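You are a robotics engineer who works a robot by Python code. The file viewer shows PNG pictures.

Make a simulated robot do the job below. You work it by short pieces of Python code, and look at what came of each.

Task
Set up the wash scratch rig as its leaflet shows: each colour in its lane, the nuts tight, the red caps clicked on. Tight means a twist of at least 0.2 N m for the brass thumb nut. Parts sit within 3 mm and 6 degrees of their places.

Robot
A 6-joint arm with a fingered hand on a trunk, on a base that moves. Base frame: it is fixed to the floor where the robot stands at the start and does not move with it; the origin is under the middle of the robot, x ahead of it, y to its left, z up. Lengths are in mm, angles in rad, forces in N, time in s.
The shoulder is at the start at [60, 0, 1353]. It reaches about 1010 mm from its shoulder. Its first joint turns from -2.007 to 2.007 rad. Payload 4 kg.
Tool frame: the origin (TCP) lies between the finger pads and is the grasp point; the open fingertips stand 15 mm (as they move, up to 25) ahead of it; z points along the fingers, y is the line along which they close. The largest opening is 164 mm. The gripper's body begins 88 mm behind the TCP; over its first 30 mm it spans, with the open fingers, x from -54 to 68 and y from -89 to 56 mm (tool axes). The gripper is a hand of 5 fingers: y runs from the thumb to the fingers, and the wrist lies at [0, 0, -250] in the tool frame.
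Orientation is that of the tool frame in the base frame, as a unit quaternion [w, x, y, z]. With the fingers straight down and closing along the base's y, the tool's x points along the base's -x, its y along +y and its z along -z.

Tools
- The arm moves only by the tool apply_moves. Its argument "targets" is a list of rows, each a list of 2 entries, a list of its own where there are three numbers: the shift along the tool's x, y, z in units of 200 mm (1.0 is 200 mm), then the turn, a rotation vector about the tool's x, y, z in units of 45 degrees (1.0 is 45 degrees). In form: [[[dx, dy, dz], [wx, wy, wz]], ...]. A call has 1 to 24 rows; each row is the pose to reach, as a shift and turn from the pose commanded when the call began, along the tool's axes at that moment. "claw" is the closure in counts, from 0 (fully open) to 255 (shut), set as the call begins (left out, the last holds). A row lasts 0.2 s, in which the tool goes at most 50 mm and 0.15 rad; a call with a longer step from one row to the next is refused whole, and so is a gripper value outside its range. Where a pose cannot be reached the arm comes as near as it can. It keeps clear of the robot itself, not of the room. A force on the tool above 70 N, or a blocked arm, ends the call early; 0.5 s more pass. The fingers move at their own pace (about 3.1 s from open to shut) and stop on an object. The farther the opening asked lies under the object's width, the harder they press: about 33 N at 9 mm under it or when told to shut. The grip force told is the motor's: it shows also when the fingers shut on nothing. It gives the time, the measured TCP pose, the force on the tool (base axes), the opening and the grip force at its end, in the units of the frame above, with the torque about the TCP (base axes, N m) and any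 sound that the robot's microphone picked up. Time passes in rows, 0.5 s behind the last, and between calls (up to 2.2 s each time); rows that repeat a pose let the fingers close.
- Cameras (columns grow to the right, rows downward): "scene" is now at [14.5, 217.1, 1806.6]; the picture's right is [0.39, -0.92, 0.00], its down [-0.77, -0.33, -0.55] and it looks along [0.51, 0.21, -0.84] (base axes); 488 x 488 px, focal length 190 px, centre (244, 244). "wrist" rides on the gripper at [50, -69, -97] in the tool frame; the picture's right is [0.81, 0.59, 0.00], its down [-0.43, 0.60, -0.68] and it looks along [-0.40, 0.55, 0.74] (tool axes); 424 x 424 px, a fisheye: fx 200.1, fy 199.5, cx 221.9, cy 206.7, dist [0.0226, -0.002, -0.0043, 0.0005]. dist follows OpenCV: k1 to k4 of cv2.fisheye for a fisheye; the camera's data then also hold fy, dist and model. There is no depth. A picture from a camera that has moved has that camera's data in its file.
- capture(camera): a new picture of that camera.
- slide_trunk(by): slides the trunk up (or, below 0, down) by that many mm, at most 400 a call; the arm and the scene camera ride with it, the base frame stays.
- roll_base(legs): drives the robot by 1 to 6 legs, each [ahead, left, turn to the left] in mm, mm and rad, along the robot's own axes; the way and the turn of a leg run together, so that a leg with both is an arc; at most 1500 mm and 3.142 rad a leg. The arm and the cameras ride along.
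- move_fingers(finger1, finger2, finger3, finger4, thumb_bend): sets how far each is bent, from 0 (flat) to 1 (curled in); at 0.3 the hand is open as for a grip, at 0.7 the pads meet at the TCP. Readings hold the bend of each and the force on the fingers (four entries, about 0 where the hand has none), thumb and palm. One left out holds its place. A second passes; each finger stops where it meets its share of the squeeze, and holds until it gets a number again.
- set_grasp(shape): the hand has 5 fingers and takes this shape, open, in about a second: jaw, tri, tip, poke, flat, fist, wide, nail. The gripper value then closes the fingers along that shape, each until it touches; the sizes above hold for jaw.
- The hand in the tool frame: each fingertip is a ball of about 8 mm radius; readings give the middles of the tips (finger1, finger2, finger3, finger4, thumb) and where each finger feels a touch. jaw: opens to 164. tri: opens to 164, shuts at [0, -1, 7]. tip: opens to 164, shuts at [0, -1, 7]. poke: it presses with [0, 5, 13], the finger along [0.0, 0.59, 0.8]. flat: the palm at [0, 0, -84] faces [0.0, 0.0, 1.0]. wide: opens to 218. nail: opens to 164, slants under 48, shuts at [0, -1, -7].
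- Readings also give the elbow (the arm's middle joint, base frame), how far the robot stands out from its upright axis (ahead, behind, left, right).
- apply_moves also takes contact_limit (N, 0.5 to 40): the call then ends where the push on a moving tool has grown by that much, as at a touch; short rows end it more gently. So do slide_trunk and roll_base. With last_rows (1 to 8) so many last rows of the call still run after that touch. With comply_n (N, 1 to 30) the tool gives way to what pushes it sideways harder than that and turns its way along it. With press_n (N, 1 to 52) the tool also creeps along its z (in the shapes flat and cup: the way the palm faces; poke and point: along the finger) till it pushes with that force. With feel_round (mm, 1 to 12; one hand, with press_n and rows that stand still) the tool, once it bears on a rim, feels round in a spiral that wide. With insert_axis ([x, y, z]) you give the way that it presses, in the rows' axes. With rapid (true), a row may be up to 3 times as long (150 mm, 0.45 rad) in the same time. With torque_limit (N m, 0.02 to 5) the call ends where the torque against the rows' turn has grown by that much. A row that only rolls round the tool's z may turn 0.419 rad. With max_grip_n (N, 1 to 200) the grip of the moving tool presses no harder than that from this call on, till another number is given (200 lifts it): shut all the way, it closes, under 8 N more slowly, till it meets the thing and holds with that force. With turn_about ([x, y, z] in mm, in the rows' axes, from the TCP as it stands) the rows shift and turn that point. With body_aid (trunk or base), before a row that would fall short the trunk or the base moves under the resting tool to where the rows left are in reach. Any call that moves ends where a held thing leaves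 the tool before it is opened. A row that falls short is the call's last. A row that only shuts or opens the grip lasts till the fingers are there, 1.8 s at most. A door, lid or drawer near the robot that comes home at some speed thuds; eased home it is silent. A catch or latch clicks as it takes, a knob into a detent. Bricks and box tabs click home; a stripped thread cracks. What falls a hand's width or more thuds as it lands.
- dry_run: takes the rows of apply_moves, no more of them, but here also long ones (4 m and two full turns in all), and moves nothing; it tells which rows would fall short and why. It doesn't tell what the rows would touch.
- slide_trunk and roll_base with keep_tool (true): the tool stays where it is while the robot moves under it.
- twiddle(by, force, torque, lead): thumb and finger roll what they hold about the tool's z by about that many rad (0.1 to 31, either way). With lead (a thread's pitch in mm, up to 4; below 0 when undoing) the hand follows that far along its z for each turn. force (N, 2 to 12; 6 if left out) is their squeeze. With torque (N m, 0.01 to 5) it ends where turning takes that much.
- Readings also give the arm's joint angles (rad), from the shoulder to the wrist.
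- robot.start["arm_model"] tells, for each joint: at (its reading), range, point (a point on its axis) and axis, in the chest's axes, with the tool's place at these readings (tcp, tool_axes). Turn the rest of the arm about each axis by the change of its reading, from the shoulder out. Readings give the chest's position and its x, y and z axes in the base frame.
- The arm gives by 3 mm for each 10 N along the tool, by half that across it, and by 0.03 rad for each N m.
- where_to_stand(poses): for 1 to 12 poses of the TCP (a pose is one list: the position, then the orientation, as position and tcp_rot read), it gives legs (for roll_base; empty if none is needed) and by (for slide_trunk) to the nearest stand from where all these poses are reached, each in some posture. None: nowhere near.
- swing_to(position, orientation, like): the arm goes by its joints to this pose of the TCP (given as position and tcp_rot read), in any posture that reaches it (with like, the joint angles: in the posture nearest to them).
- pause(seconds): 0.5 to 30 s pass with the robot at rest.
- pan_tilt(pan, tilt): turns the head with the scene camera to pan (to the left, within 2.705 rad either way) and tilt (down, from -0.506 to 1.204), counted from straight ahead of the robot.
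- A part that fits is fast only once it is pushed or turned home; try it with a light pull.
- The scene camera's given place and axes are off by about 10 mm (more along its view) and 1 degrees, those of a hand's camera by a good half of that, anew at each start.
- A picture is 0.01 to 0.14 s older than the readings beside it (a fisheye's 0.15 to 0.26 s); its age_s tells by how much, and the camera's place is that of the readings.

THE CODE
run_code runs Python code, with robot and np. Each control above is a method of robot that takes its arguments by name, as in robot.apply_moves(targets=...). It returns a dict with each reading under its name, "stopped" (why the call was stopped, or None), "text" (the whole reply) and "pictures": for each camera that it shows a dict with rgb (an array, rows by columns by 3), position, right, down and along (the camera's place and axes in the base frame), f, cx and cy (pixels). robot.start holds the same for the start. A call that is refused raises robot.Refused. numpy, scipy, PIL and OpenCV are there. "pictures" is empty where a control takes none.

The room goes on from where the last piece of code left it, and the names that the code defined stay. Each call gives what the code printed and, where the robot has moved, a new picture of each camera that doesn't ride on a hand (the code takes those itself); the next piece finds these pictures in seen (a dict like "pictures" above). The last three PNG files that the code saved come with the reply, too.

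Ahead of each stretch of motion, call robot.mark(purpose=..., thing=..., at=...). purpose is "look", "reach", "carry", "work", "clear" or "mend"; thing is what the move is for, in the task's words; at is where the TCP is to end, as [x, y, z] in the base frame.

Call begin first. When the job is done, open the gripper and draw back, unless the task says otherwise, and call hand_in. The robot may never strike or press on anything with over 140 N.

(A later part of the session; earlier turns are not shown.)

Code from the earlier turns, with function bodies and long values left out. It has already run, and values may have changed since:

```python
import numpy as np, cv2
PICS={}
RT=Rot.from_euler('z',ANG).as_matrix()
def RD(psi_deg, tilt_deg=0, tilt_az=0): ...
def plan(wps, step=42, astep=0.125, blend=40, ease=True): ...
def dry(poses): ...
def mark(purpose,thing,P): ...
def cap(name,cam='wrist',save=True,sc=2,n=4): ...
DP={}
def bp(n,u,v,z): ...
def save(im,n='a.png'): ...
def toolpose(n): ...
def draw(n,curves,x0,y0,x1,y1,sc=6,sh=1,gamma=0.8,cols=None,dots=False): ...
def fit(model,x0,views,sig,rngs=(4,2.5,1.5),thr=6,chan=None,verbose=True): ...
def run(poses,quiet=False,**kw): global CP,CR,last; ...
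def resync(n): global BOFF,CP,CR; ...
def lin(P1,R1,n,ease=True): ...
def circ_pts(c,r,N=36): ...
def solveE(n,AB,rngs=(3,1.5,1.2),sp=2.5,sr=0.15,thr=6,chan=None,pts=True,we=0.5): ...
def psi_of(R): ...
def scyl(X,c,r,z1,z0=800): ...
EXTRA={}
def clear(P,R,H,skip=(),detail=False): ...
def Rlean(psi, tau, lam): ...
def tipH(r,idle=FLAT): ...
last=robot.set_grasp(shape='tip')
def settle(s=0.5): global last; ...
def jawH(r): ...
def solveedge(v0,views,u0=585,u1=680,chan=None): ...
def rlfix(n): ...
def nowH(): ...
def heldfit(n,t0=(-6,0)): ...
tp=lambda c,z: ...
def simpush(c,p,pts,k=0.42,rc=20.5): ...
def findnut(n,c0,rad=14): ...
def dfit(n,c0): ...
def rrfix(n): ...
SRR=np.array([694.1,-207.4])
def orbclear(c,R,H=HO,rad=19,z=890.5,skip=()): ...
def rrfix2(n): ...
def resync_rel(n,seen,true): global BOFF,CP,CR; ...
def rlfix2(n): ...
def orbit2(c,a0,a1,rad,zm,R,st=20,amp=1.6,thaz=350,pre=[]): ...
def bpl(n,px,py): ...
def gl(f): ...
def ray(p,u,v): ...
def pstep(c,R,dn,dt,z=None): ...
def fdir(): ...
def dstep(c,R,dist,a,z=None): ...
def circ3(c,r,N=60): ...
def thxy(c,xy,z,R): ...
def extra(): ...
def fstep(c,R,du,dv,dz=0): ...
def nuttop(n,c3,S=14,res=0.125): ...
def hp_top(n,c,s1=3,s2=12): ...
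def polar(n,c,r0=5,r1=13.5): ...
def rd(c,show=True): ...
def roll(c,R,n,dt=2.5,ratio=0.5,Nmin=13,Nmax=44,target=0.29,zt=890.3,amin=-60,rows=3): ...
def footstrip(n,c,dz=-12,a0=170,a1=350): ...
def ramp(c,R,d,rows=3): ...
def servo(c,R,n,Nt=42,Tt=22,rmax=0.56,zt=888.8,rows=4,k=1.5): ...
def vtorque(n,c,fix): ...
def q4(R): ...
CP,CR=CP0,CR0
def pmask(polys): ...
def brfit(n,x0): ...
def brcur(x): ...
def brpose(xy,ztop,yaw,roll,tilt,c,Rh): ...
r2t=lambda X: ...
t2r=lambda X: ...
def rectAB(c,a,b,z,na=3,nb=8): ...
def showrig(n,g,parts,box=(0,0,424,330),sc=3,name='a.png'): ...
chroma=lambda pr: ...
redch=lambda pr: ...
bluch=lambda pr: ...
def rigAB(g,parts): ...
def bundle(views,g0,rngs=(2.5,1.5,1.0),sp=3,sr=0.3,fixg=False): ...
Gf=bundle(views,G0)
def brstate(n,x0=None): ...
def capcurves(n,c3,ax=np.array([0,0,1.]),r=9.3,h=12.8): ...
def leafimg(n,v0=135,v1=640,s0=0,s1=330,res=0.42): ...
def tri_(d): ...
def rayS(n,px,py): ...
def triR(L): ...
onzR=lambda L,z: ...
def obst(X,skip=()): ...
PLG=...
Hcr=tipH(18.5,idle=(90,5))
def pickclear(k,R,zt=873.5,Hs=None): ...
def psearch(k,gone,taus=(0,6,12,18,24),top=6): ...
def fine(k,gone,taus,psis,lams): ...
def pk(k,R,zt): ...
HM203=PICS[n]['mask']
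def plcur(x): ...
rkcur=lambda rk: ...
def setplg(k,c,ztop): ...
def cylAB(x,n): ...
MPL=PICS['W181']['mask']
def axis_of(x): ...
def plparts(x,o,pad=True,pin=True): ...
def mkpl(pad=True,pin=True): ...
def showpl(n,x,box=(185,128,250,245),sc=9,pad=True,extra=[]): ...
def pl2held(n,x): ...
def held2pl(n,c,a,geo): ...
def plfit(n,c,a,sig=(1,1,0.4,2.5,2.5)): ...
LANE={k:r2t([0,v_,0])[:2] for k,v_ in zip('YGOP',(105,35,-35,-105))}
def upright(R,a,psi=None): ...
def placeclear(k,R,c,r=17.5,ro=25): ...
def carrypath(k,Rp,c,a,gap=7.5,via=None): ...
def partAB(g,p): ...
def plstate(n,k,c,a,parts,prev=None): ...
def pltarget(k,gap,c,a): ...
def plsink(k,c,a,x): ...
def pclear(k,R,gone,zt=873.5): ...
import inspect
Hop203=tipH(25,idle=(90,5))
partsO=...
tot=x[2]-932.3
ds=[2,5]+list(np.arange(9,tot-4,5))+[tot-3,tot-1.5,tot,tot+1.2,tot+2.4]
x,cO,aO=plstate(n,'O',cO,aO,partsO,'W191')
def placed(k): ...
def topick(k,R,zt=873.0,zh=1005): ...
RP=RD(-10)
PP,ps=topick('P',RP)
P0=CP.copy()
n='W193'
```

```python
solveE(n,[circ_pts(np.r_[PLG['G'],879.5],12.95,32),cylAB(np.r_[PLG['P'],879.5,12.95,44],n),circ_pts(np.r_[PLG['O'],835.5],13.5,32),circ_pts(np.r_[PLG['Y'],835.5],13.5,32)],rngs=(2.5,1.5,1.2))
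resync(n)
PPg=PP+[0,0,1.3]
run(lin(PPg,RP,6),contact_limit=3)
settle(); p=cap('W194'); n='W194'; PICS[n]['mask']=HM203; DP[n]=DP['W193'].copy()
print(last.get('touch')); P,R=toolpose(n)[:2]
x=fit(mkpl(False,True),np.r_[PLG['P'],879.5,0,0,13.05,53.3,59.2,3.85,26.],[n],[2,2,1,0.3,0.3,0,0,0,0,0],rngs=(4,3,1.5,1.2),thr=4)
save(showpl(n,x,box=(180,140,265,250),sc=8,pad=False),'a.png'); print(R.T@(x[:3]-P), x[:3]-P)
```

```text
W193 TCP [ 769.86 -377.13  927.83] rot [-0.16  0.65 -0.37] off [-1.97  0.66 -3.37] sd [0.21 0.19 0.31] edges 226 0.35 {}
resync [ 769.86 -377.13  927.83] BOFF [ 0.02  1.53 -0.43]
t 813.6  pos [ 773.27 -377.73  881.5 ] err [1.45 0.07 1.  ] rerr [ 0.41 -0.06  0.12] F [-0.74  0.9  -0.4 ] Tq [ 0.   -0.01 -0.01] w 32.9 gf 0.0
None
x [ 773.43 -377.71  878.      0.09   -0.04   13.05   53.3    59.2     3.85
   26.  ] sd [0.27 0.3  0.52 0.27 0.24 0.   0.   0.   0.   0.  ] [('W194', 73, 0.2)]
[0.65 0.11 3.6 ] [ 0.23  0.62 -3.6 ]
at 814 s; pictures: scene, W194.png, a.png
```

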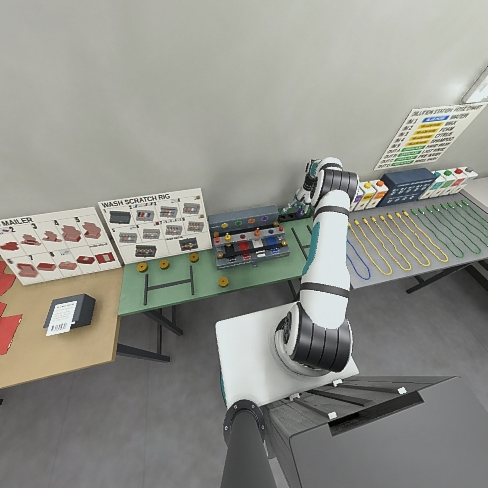

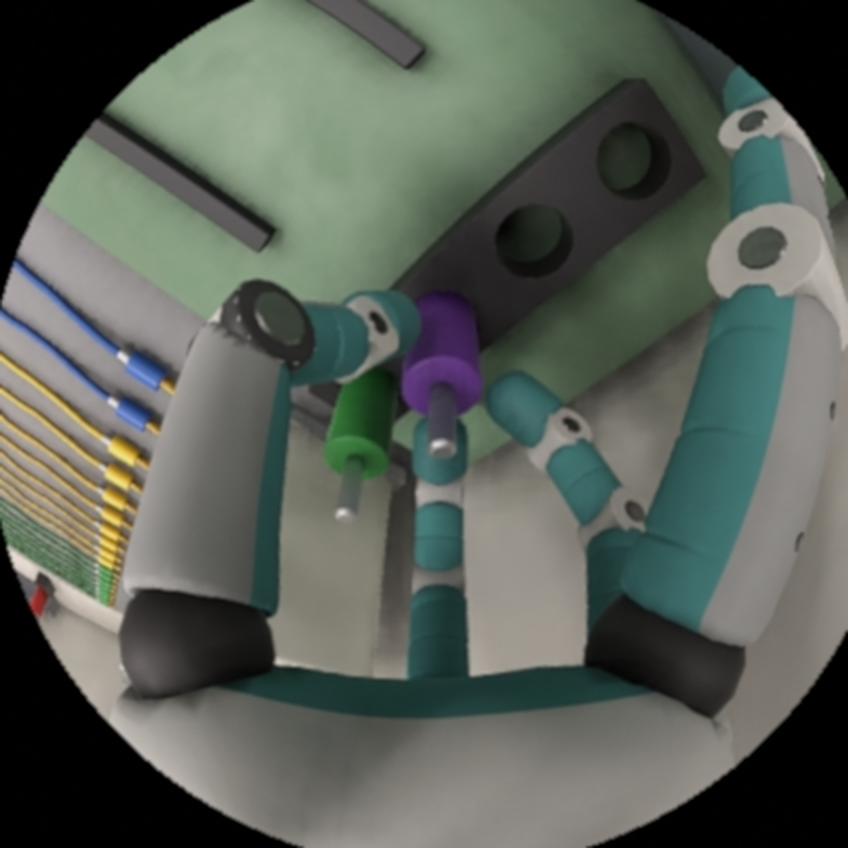

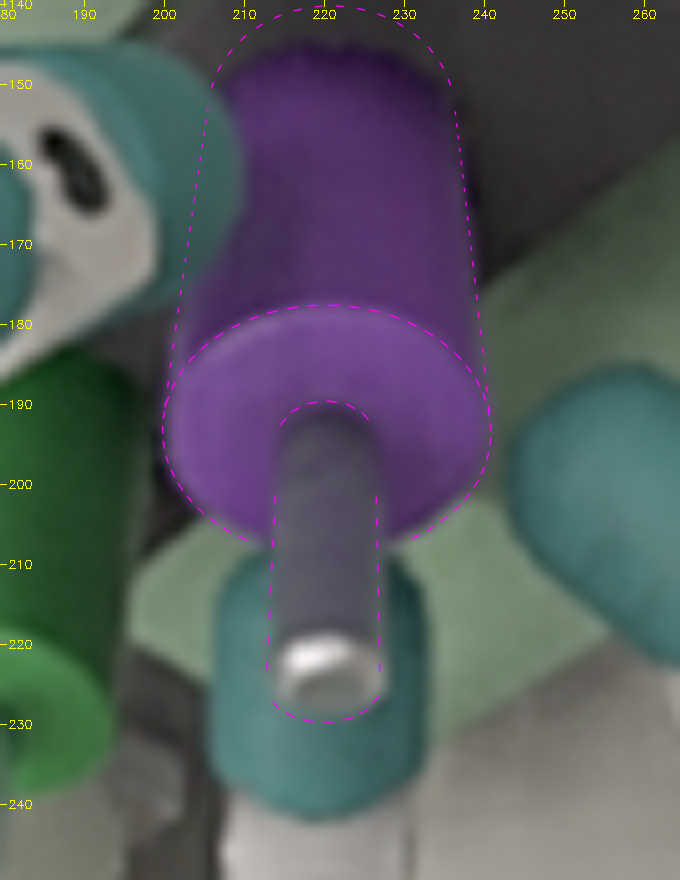

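```python
Pg=CP+np.array([0.2,0.5,-2.5])
run([(Pg,CR)]); 
run([(Pg,CR)]*4,claw=255,max_grip_n=14)
print(last.get('touch'),last['fingertips'],last['finger forces'])
assert 18<last['gripper_width']<28
EXTRA.pop('plP')
mark('carry','purple plunger',np.r_[LANE['P'],933])
run(lin(CP+[0,0,30],CR,5),contact_limit=7)
settle(); p=cap('W195'); n='W195'; PICS[n]['mask']=MPL; DP[n]=DP['W193'].copy()
cU,aU=np.array([0.5,0.3,1.]),np.array([0,0,-1.])
x,cU,aU=plfit(n,cU,aU); print(cU,aU,np.degrees(np.arccos(-aU[2])))
save(showpl(n,x),'a.png'); print(last['fingertips'])
for psi in range(-60,31,10): print(psi,placeclear('P',upright(CR,aU,psi),cU))
```

```text
t 814.5  pos [ 773.38 -378.14  878.2 ] err [ 1.35 -0.85  0.2 ] rerr [ 0.41 -0.06  0.12] F [0.63 0.09 0.4 ] Tq [ 0.04 -0.03 -0.03] w 32.9 gf 0.0
t 816.2  pos [ 773.38 -378.14  878.4 ] err [ 1.35 -0.85  0.4 ] rerr [ 0.41 -0.06  0.12] F [ 0.23 -0.6  -0.3 ] Tq [-0.02 -0.03 -0.01] w 22.1 gf 12.2
   ['mean force: [-0.19, -0.01, 0.07]', 'touch: [-, [8.2, 10.9, 6.2], [-7.3, 9.5, 5.6], -, [-0.4, -12.0, 6.2]]']
[None, [8.2, 10.9, 6.2], [-7.3, 9.5, 5.6], None, [-0.4, -12.0, 6.2]] [[98.8, -31.7, -0.3], [10.7, 16.2, 6.1], [-11.1, 15.7, 6.3], [-98.8, -31.7, -0.1], [-0.3, -17.5, 5.7]] [0.0, 6.4, 5.7, 0.0, 9.8, 0.0]
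t 817.9  pos [ 772.95 -375.91  908.  ] err [0.93 1.38 0.  ] rerr [ 0.41 -0.06  0.12] F [-0.86 -0.07 -0.3 ] Tq [ 0.01  0.03 -0.01] w 21.8 gf 13.7
   ['touch: [-, [7.5, 11.4, 5.7], [-7.5, 9.8, 6.1], -, [-0.5, -12.5, 6.5]]']
x [ 775.06 -376.93  906.39    0.3     0.87   13.05   53.3    59.2     3.85
   26.  ] sd [0.21 0.22 0.33 0.24 0.24 0.   0.   0.   0.   0.  ] [('W195', 79, 0.25)]
[0.62 1.62 1.01] [ 0.02  0.01 -1.  ] 1.0369245350023861
[[89.2, -28.9, 5.4], [10.7, 16.2, 6.1], [-11.1, 15.7, 6.3], [-89.3, -28.8, 4.9], [0.2, -16.8, 6.1]]
-60 [5.9, 5.9, 1.7, 17.0]
-50 [5.2, 5.2, 0.9, 16.6]
-40 [6.2, 6.2, 2.2, 17.1]
-30 [3.7, 8.8, 5.7, 18.5]
-20 [-1.7, 11.3, 10.6, 20.7]
-10 [1.6, 13.0, 15.9, 23.6]
0 [8.0, 16.3, 21.1, 26.9]
10 [18.2, 25.7, 25.8, 30.5]
20 [19.7, 25.9, 22.7, 30.3]
30 [18.2, 21.7, 17.2, 24.2]
at 818 s; pictures: scene, W195.png, a.png
```

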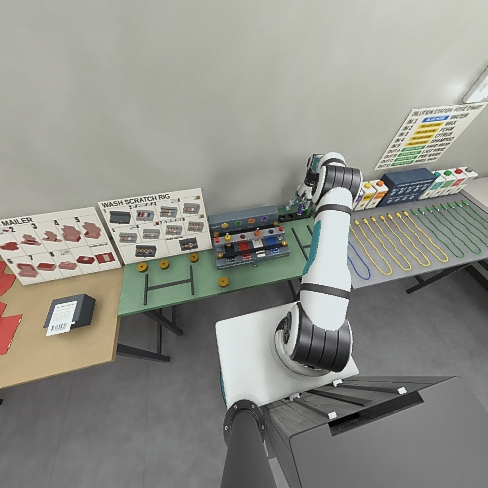

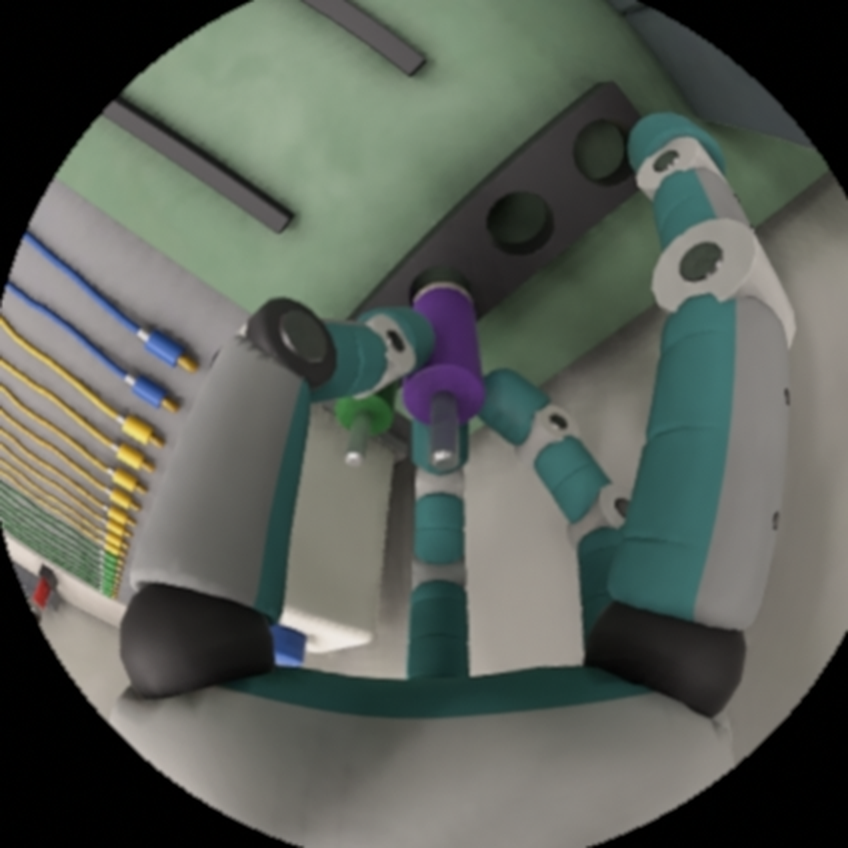

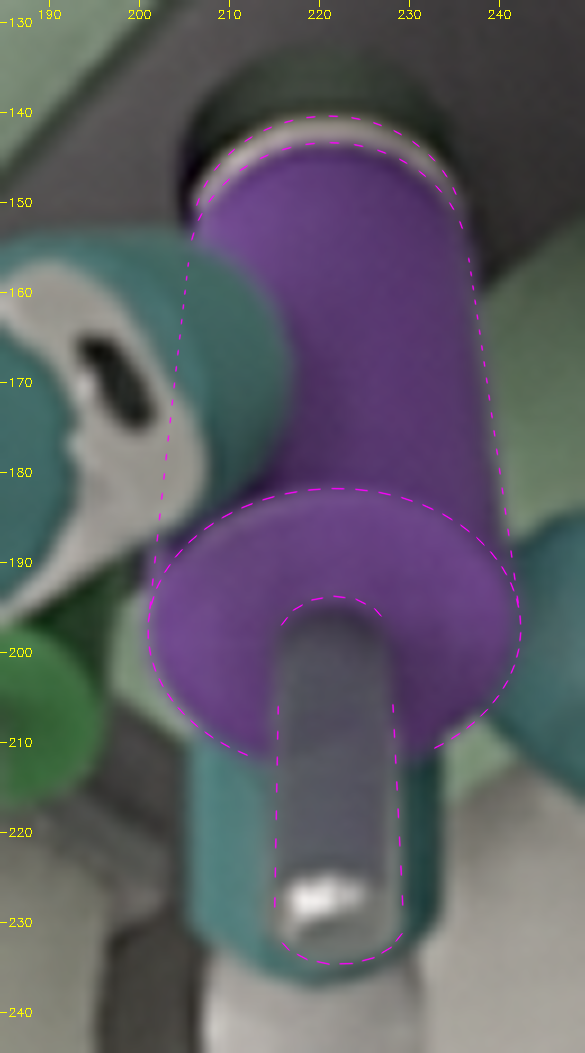

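```python
RpU=upright(CR,aU,10)
ps,Ph=carrypath('P',RpU,cU,aU)
mark('carry','purple plunger',np.r_[LANE['P'],932.7]-RpU@cU)
run(ps); settle(); p=cap('W196'); n='W196'
print(last.get('touch'))
```

```text
[(22, 18), (27, 18), (50, 34), (87, 53), (69, 75), (45, 76), (42, 74), (23, 50), (25, 47), (17, 42), (7, 37)]
t 821.4  pos [ 630.36 -159.7   983.8 ] err [ 0.53 -1.24  0.61] rerr [0.38 0.2  0.16] F [-0.29  0.29 -0.2 ] Tq [0.03 0.02 0.02] w 21.8 gf 13.7
   ['touch: [-, [8.0, 11.6, 5.7], [-6.9, 9.3, 5.9], -, [-0.1, -12.5, 5.6]]']
[None, [8.3, 11.4, 6.0], [-7.3, 9.2, 5.8], None, [0.6, -12.5, 6.0]]
at 822 s; pictures: scene, W196.png
```

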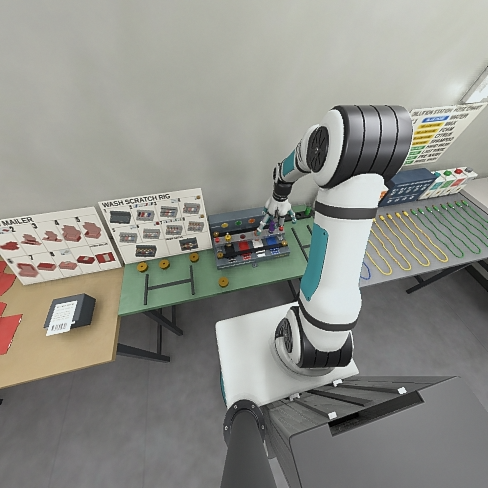

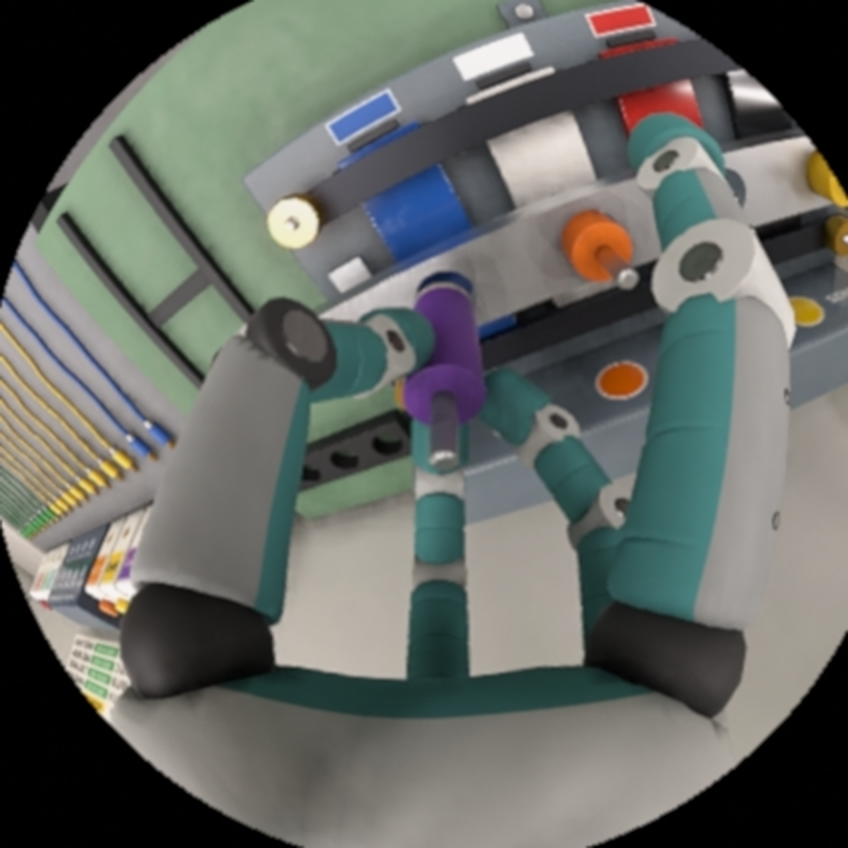

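```python
partsP=[('lab',35),('lab',-35),('lab',-105),('nut',-62,-155.05),('disc',105),('disc',-35),('hole',-105)]
x,cU,aU=plstate(n,'P',cU,aU,partsP); print(cU,aU,DP[n])
showrig(n,Gf,partsP,name='b.png')
```

```text
W196 120 0.12 TCP [ 630.19 -160.73  983.87] rot [0.41 0.12 0.16] dp [-0.14 -0.64  0.14  0.08 -0.08 -0.  ] sd [0.19 0.22 0.21 0.18 0.16 0.07]
x [ 631.59 -159.73  983.03   -0.07   -0.51   13.05   53.3    59.2     3.85
   26.  ] sd [0.24 0.15 0.34 0.22 0.22 0.   0.   0.   0.   0.  ] [('W196', 82, 0.2)]
bottom - hole [ 0.34 -1.66  8.33]
[0.72 1.56 0.86] [ 0.02  0.   -1.  ] [-0.14 -0.64  0.14  0.   -0.   -0.  ]
at 822 s; pictures: a.png, b.png
```

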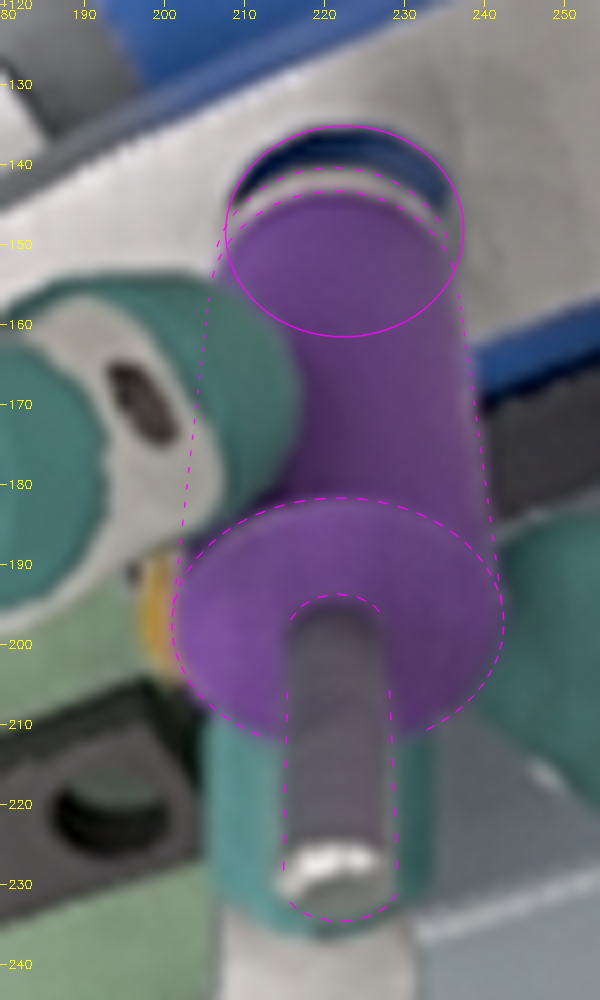

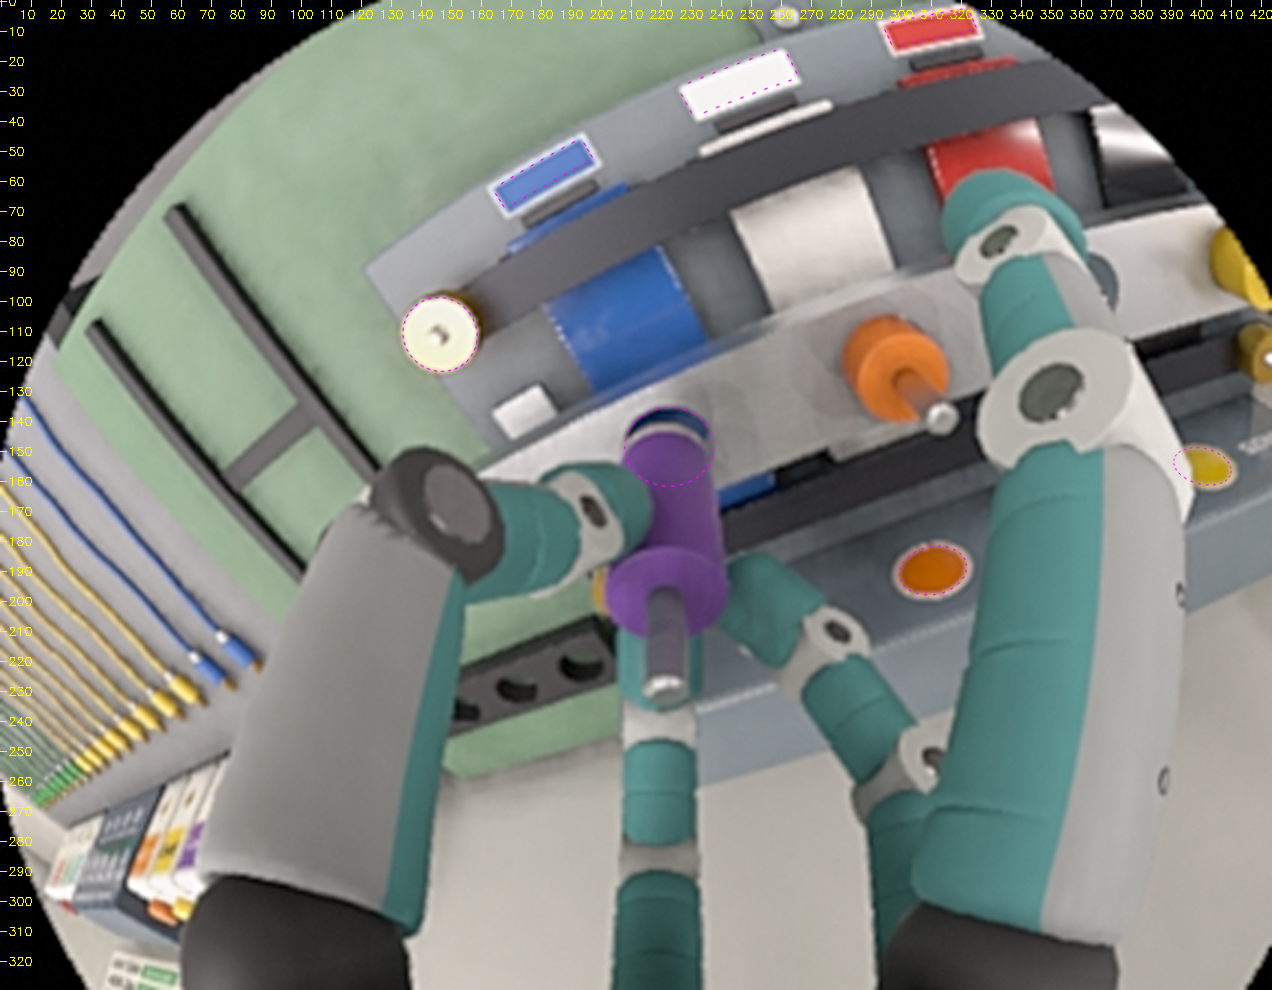

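```python
resync(n); Pt,Rt=pltarget('P',3,cU,aU); print(Pt-CP)
run(lin(Pt,Rt,3),contact_limit=3,max_grip_n=22); settle(); p=cap('W197',save=False); n='W197'
x,cU,aU=plstate(n,'P',cU,aU,partsP,'W196'); print(cU,aU)
```

```text
resync [ 630.19 -160.73  983.87] BOFF [ 0.17  1.04 -0.07]
[-0.26  2.19 -5.32]
t 823.0  pos [ 628.6  -157.38  979.3 ] err [-1.32  1.17  0.75] rerr [-0.08 -0.38 -0.  ] F [-0.34  0.2   0.1 ] Tq [ 0.02 -0.01  0.02] w 22.5 gf 21.9
   ['touch: [-, [8.1, 11.9, 5.8], [-7.0, 11.3, 6.6], -, [-0.4, -12.1, 6.3]]']
W197 114 0.13 TCP [ 629.1  -158.74  980.16] rot [-0.09 -0.33  0.03] dp [-0.25 -1.22 -0.04  0.03  0.05 -0.01] sd [0.2  0.23 0.22 0.19 0.17 0.07]
x [ 631.28 -157.67  979.5     0.66    0.46   13.05   53.3    59.2     3.85
   26.  ] sd [0.24 0.16 0.34 0.21 0.21 0.   0.   0.   0.   0.  ] [('W197', 81, 0.18)]
bottom - hole [-0.73 -0.6   4.8 ]
[0.67 2.33 0.69] [ 0.02  0.02 -1.  ]
at 824 s; pictures: scene, a.png
```

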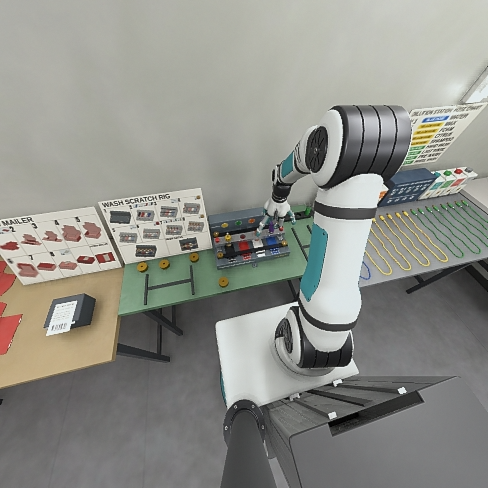

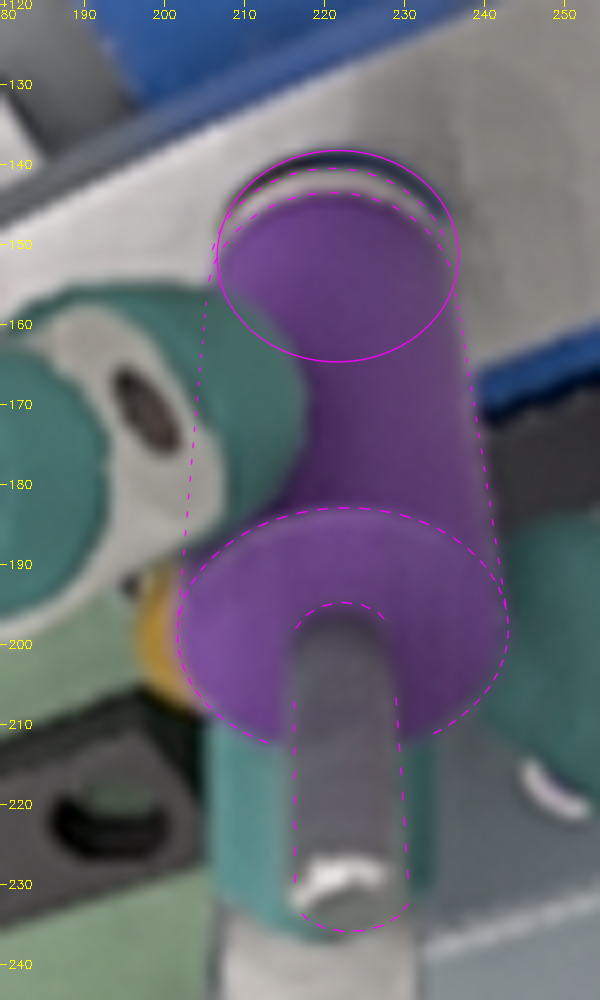

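```python
def plinsert(k,x,lim=5):
    b=x[:3]-59.2*axis_of(x); db=np.r_[LANE[k]-b[:2],0]; dt=np.r_[LANE[k]-x[:2],0]; P0=CP.copy(); g=b[2]-915.5; tot=x[2]-932.3
    ds=[g*0.5,g,g+2,g+4,g+6.5,g+9]+list(np.arange(g+13,tot-4,5))+[tot-3,tot-1.5,tot,tot+1.2,tot+2.2]
    rows=[(P0+0.8*(db+(dt-db)*np.clip((q-g)/59.,0,1))-[0,0,q],CR) for q in ds]
    return run(rows,contact_limit=lim)
resync(n); r=plinsert('P',x); print('top at',(CP+CR@cU)[2])
settle(); p=cap('W198'); n='W198'
x,cU,aU=plstate(n,'P',cU,aU,partsP,'W197'); print(cU,aU,RT.T@np.array(last['ft_force']))
```

```text
resync [ 629.1  -158.74  980.16] BOFF [-0.47  1.23 -0.96]
t 827.2  pos [ 629.24 -157.87  930.6 ] err [-0.04  0.69 -0.16] rerr [ 0.01 -0.05 -0.03] F [1.26 0.76 0.5 ] Tq [ 0.01 -0.05 -0.01] w 22.6 gf 21.8
   ['touch: [-, [8.4, 12.0, 5.7], [-6.8, 10.9, 6.2], -, [-0.1, -11.4, 6.1]]']
top at 930.0999999999999
W198 77 0.12 TCP [ 629.63 -158.44  931.21] rot [ 0.04 -0.06  0.04] dp [ 0.23 -0.84 -0.05  0.14  0.02  0.17] sd [0.14 0.16 0.2  0.2  0.21 0.08]
x [ 631.73 -157.38  930.65    0.41    0.58   13.05   53.3    59.2     3.85
   26.  ] sd [0.24 0.15 0.33 0.21 0.29 0.   0.   0.   0.   0.  ] [('W198', 67, 0.16)]
bottom - hole [ -0.03  -0.43 -44.05]
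[0.66 2.25 0.6 ] [ 0.02  0.02 -1.  ] [2.02 0.66 1.9 ]
at 828 s; pictures: scene, W198.png, a.png
```

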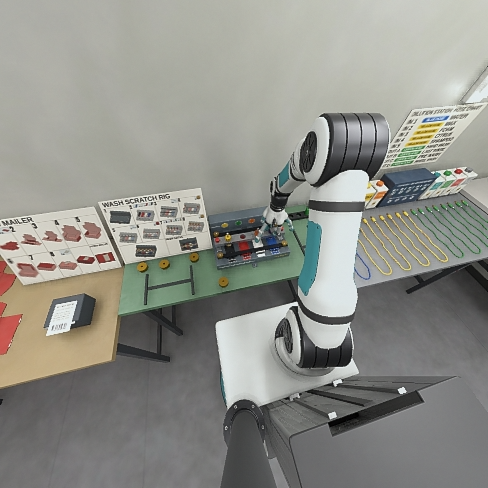

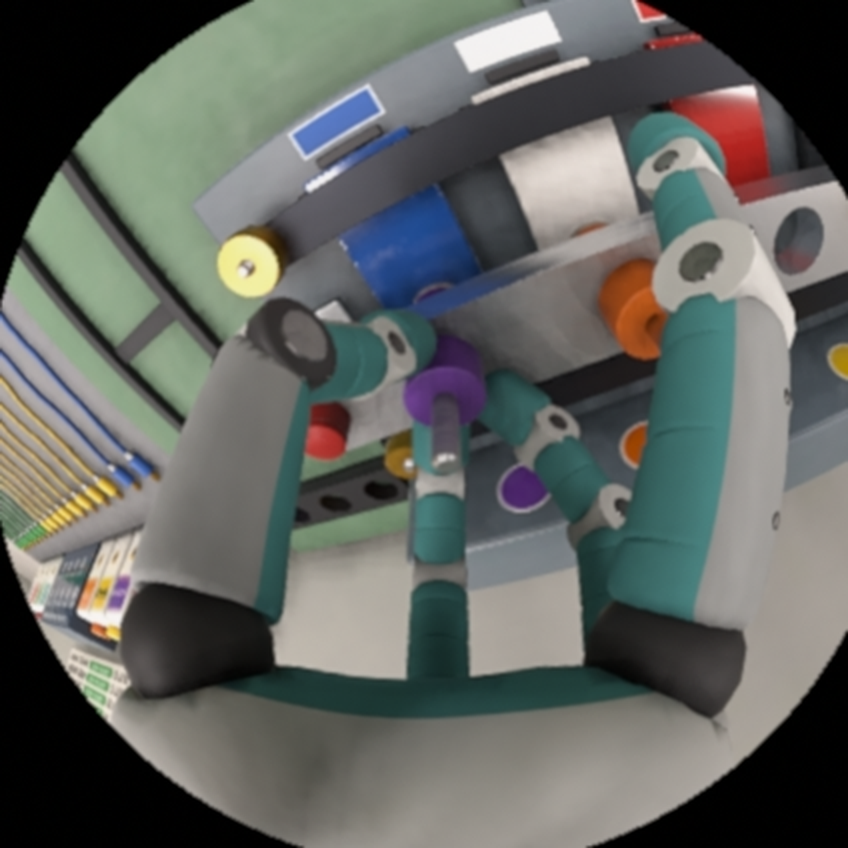

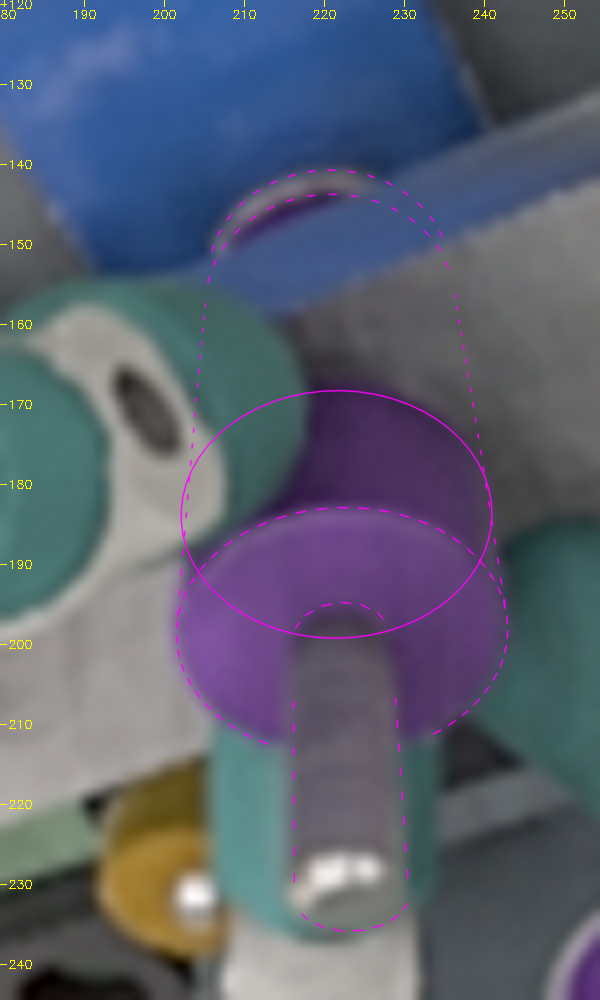

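```python
placed('P')
res=[]
for psi in range(-70,41,4):
    for tau in (0,4,7,10,13):
        for lam in ([0] if tau==0 else range(0,360,30)):
            R=Rlean(psi,tau,lam); P=pk('G',R,873.5)
            c=min(min(clear(P+[0,0,dz],R,H,skip=('plG',)) for H in (tipH(25),Hop203,Hcr)) for dz in (0,25,50))
            res.append((round(c,1),psi,tau,lam))
for tau in (0,4,7,10,13): print(sorted([r for r in res if r[2]==tau],reverse=True)[:6])
for psi in range(-90,91,10): print(psi,placeclear('G',RD(psi),np.array([0,0,0.5])))
```

```text
[(np.float64(-0.9), -22, 0, 0), (np.float64(-2.9), -26, 0, 0), (np.float64(-4.6), -30, 0, 0), (np.float64(-4.8), -18, 0, 0), (np.float64(-6.0), -34, 0, 0), (np.float64(-7.2), -38, 0, 0)]
[(np.float64(2.3), -22, 4, 90), (np.float64(1.9), -22, 4, 120), (np.float64(0.8), -22, 4, 60), (np.float64(0.7), -22, 4, 150), (np.float64(0.3), -18, 4, 150), (np.float64(0.3), -26, 4, 90)]
[(np.float64(4.8), -22, 7, 90), (np.float64(4.1), -22, 7, 120), (np.float64(3.8), -18, 7, 150), (np.float64(2.9), -18, 7, 120), (np.float64(2.9), -26, 7, 90), (np.float64(2.2), -26, 7, 120)]
[(np.float64(7.4), -22, 10, 90), (np.float64(6.5), -22, 10, 120), (np.float64(6.0), -18, 10, 120), (np.float64(5.6), -26, 10, 90), (np.float64(5.5), -18, 10, 150), (np.float64(4.5), -26, 10, 120)]
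[(np.float64(9.2), -22, 13, 90), (np.float64(9.0), -22, 13, 120), (np.float64(8.8), -18, 13, 120), (np.float64(8.4), -26, 13, 90), (np.float64(7.0), -26, 13, 120), (np.float64(6.9), -18, 13, 150)]
-90 [6.4, -2.1, 5.2, 14.1]
-80 [11.8, 2.0, 6.5, 15.6]
-70 [15.2, 10.7, 7.8, 18.5]
-60 [10.7, 10.7, 6.4, 14.8]
-50 [10.1, 10.1, 5.6, 14.3]
-40 [10.4, 13.6, 10.0, 17.1]
-30 [4.1, 11.2, 14.1, 22.5]
-20 [-1.4, 1.4, 6.9, 26.9]
-10 [0.8, 5.7, 8.2, 27.5]
0 [5.6, 13.8, 22.8, 34.5]
10 [1.4, 11.1, 10.8, 16.8]
20 [-1.6, 11.1, 5.7, 10.1]
30 [3.9, 11.1, 15.1, 21.8]
40 [9.4, 14.1, 10.6, 17.5]
50 [10.3, 10.3, 5.7, 14.4]
60 [10.5, 10.5, 6.1, 14.6]
70 [14.7, 11.7, 8.3, 18.0]
80 [12.2, 2.6, 6.5, 15.9]
90 [6.9, -2.0, 5.2, 14.1]
at 828 s; pictures: none, as the robot has not moved
```

```python
RG=Rlean(-22,10,90); PG,ps=topick('G',RG,873.8)
aG0=RG.T@np.array([0,0,1.]); cG0=RG.T@(np.r_[PLG['G'],879.5]-PG); print(aG0,cG0)
for psi in range(-90,91,10):
    R=upright(RG,aG0,psi); P=np.r_[LANE['G'],932]-R@cG0
    print(psi,placeclear('G',R,cG0),clear(P,R,tipH(17.5,idle=(93,5)),detail=6))
dry(ps)
```

```text
[ 629. -159.  947.] 10 {'bridge': (16.7, 'f3D'), 'plP': (4.7, 'f2D')} {'bridge': (16.7, 'f3D'), 'plP': (4.7, 'f2D')}
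[ 632. -164.  978.] 10 {'plP': (14.1, 'f2D')} {'plP': (14.1, 'f2D')}
[ 646. -190. 1003.] 9 {} {}
[ 665. -225. 1004.] 4 {} {}
[ 684. -261. 1004.] -1 {} {}
[ 703. -296. 1003.] -6 {} {}
[ 722. -331. 1003.] -11 {} {}
[ 741. -367. 1003.] -16 {} {}
[ 760. -402.  999.] -21 {} {}
[ 770. -420.  965.] -22 {} {}
[ 772. -425.  942.] -22 {'jug': (14.4, 'f3M')} {'jug': (14.4, 'f3M')}
[ 772. -425.  932.] -22 {'jug': (12.0, 'f3M')} {'jug': (12.0, 'f3M')}
40 {'jug': (9.3, 'f3M')} {'jug': (9.3, 'f3M')} {'jug': (11.1, 'f4M')}
30 {'jug': (7.5, 'f3P')} {'jug': (7.5, 'f3P')} {'jug': (9.0, 'f4M')}
20 {'jug': (7.5, 'f3P')} {'jug': (7.5, 'f3P')} {'jug': (7.9, 'f4P')}
10 {'jug': (7.5, 'f3P')} {'jug': (7.4, 'f4P')} {'jug': (7.4, 'f4P')}
0 {'jug': (7.5, 'f3P')} {'jug': (7.4, 'f4P')} {'jug': (7.4, 'f4P')}
[-0.16  0.07 -0.98] [-0.92  0.37  0.59]
-90 [5.6, -7.0, -14.3, 5.7] {'house': (4.5, 'f1D'), 'bridge': (1.3, 'thD')}
-80 [5.2, -0.1, -14.3, 5.7] {'bridge': (1.3, 'thD'), 'plY': (5.0, 'thP')}
-70 [9.1, 9.1, -3.2, 6.6] {'bridge': (1.3, 'thD')}
-60 [16.3, 16.3, 10.9, 15.5] {'bridge': (1.3, 'thD')}
-50 [18.9, 18.9, 14.0, 19.8] {'bridge': (1.3, 'thD')}
-40 [5.7, 11.5, 16.4, 22.4] {'bridge': (1.3, 'thD')}
-30 [-9.0, -5.5, 1.2, 14.1] {'bridge': (-8.5, 'f1D'), 'plY': (5.5, 'f1M')}
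-20 [-11.5, -7.0, -12.1, 6.1] {'bridge': (-12.5, 'f1D'), 'plY': (-0.4, 'f1M')}
-10 [-11.5, -7.0, -2.4, 7.2] {'bridge': (-12.5, 'f1D'), 'plY': (1.7, 'f1M')}
0 [-2.8, 1.8, 8.3, 22.0] {'bridge': (-2.0, 'f1D')}
10 [4.0, 17.0, 20.8, 27.6] {'bridge': (1.3, 'thD')}
20 [1.2, 12.6, 12.4, 20.9] {'bridge': (1.3, 'thD'), 'plO': (1.5, 'f4M')}
30 [5.0, 13.2, 11.4, 18.9] {'bridge': (1.3, 'thD'), 'plO': (5.5, 'f4M')}
40 [7.7, 7.7, 4.2, 13.9] {'bridge': (1.3, 'thD')}
50 [6.7, 6.7, 2.1, 12.0] {'bridge': (1.3, 'thD')}
60 [10.6, 10.6, 6.7, 14.0] {'bridge': (1.3, 'thD')}
70 [17.1, 17.1, 11.9, 18.8] {'bridge': (1.3, 'thD')}
80 [13.0, 13.0, 9.3, 15.5] {'bridge': (1.3, 'thD')}
90 [6.9, 6.9, 2.6, 11.6] {'bridge': (1.3, 'thD')}
every row is in reach
fingertips at the last pose, as now bent (base frame): [[839.0, 111.0, 910.0], [895.0, 42.0, 925.0], [897.0, 21.0, 928.0], [865.0, -63.0, 939.0], [864.0, 26.0, 924.0]]
at 828 s; pictures: scene
```

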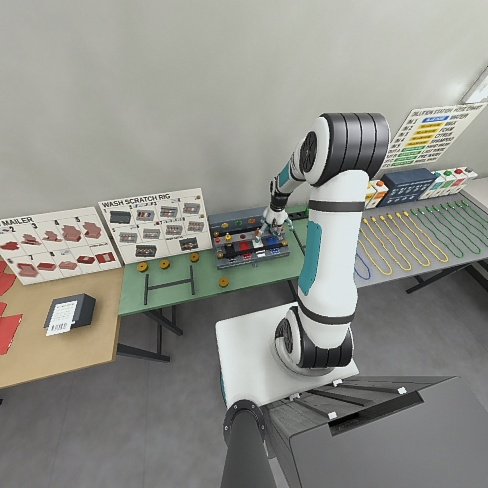

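```python
mark('clear','purple plunger',CP+[0,0,45])
P0=CP.copy()
run([(P0+[0,0,1.5],CR),(P0+[0,0,3],CR),(P0+[0,0,4.5],CR)],claw=203)
assert last['gripper_width']>31
mark('reach','green plunger',PG)
run(ps); settle()
p=cap('W199'); n='W199'; PICS[n]['mask']=HM203; print(last['fingertips'])
DP[n]=DP['W193'].copy()
solveE(n,[cylAB(np.r_[PLG['G'],879.5,12.95,44],n),circ_pts(np.r_[PLG['P'],835.5],13.5,32),circ_pts(np.r_[PLG['Y'],835.5],13.5,32),circ_pts(np.r_[PLG['O'],835.5],13.5,32)],rngs=(5,4,2.5,1.5,1.2))
save(draw(n,[circ3(np.r_[PLG[k],835.5],13.5) for k in 'OYP']+[circ3(np.r_[PLG['G'],905.5],3.85),circ3(np.r_[PLG['G'],879.5],12.95)],150,10,330,260,sc=4),'a.png')
```

```text
t 828.7  pos [ 630.32 -157.81  934.8 ] err [ 1.04  0.74 -0.46] rerr [ 0.01 -0.05 -0.03] F [0.17 0.48 0.6 ] Tq [-0.03 -0.02  0.  ] w 32.1 gf 0.1
t 832.1  pos [ 773.08 -421.78  930.8 ] err [ 0.83  3.02 -1.11] rerr [0.13 0.18 0.04] F [-0.09  0.05  0.8 ] Tq [ 0.01  0.   -0.01] w 34.5 gf 0.0
[[111.2, -36.3, -8.3], [15.1, 19.9, 7.6], [-13.6, 20.2, 6.3], [-114.1, -37.2, -10.2], [0.5, -25.0, 5.8]]
W199 TCP [ 772.35 -423.62  930.79] rot [-0.06  0.13  0.03] off [ 0.11  1.18 -1.12] sd [0.18 0.25 0.29] edges 219 0.22 {}
at 833 s; pictures: scene, W199.png, a.png
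```

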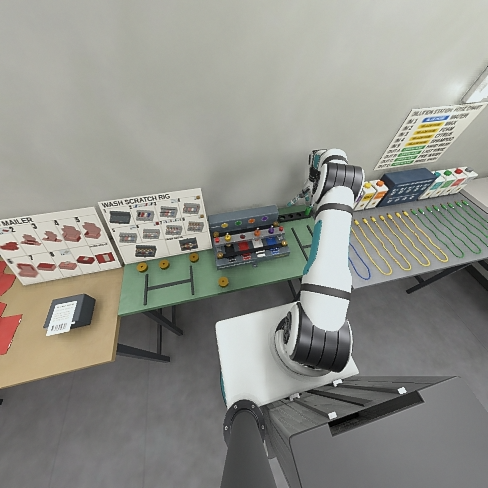

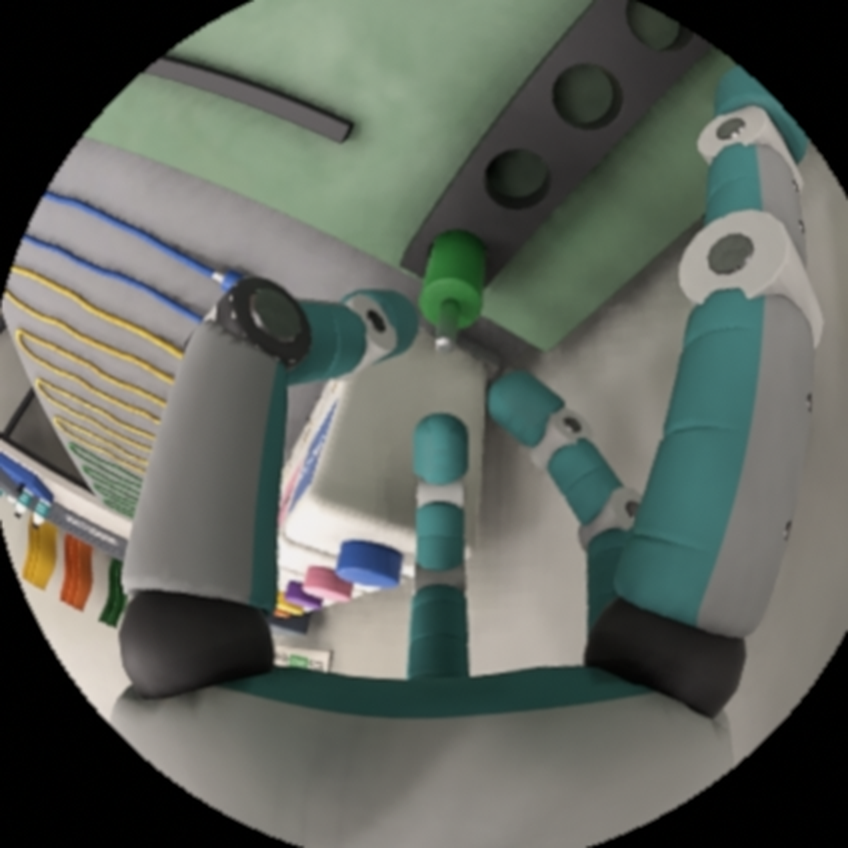

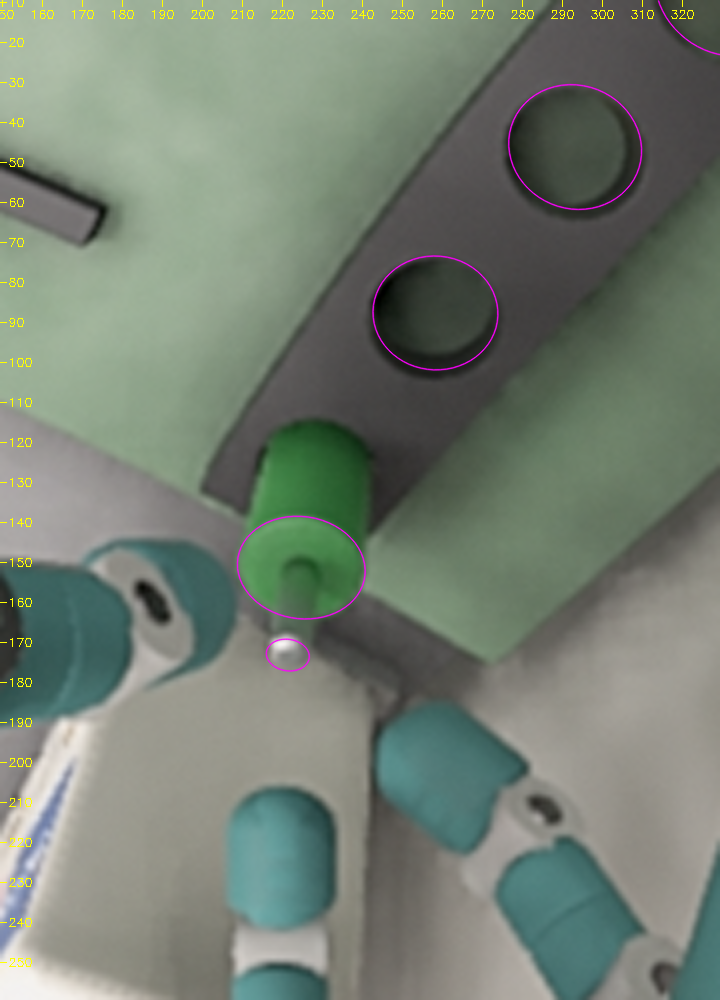

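```python
resync(n)
def seg(a,b,k=30): return np.linspace(a,b,k)
cs=[seg([738,-482,820],[738,-482,956]),seg([738,-482,956],[850,-482,956]),seg([850,-482,820],[850,-482,956]),seg([738,-482,820],[850,-482,820]),seg([738,-482,956],[738,-560,956])]
save(draw(n,cs,110,130,290,340,sc=5),'a.png')
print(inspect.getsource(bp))
for z in (956,965,975,985): print(z,[bp(n,uv,z) for uv in [(169,277),(200,282),(185,293)]])
```

```text
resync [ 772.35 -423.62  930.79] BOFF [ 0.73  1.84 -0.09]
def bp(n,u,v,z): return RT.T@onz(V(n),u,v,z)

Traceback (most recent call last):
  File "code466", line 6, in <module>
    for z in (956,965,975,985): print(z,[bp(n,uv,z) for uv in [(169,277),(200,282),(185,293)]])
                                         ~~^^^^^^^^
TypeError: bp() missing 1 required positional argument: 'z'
at 833 s; pictures: a.png
```

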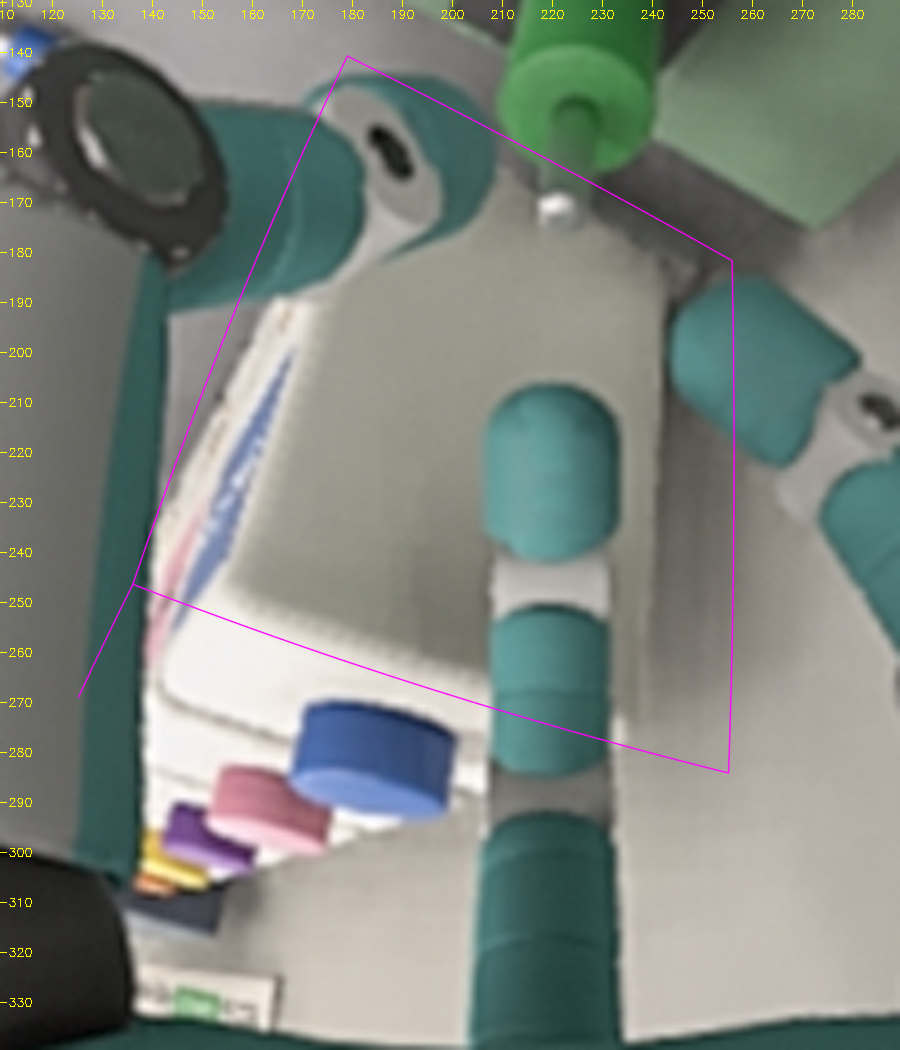

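```python
PG=pk('G',RG,873.0)
run(lin(PG,RG,6),contact_limit=3)
settle(); p=cap('W200'); n='W200'; PICS[n]['mask']=HM203; DP[n]=DP['W199'].copy()
print(last.get('touch')); P,R=toolpose(n)[:2]
x=fit(mkpl(False,True),np.r_[PLG['G'],879.5,0,0,13.05,53.3,59.2,3.85,26.],[n],[2,2,1,0.3,0.3,0,0,0,0,0],rngs=(4,3,1.5,1.2),thr=4)
save(showpl(n,x,box=(180,140,265,250),sc=8,pad=False),'a.png'); print(R.T@(x[:3]-P), x[:3]-P, np.r_[PLG['G'],879.5]-PG)
```

```text
t 835.3  pos [ 773.12 -423.67  880.9 ] err [0.88 1.13 1.79] rerr [0.13 0.18 0.04] F [ 0.63  0.67 -0.1 ] Tq [0.01 0.02 0.  ] w 34.5 gf 0.0
None
x [ 774.06 -428.13  877.5     0.04   -0.08   13.05   53.3    59.2     3.85
   26.  ] sd [0.25 0.48 0.51 0.24 0.27 0.   0.   0.   0.   0.  ] [('W200', 71, 0.34)]
[-1.51  2.    3.27] [ 1.28 -2.68 -2.85] [ 0.   -1.08  0.39]
at 836 s; pictures: scene, W200.png, a.png
```

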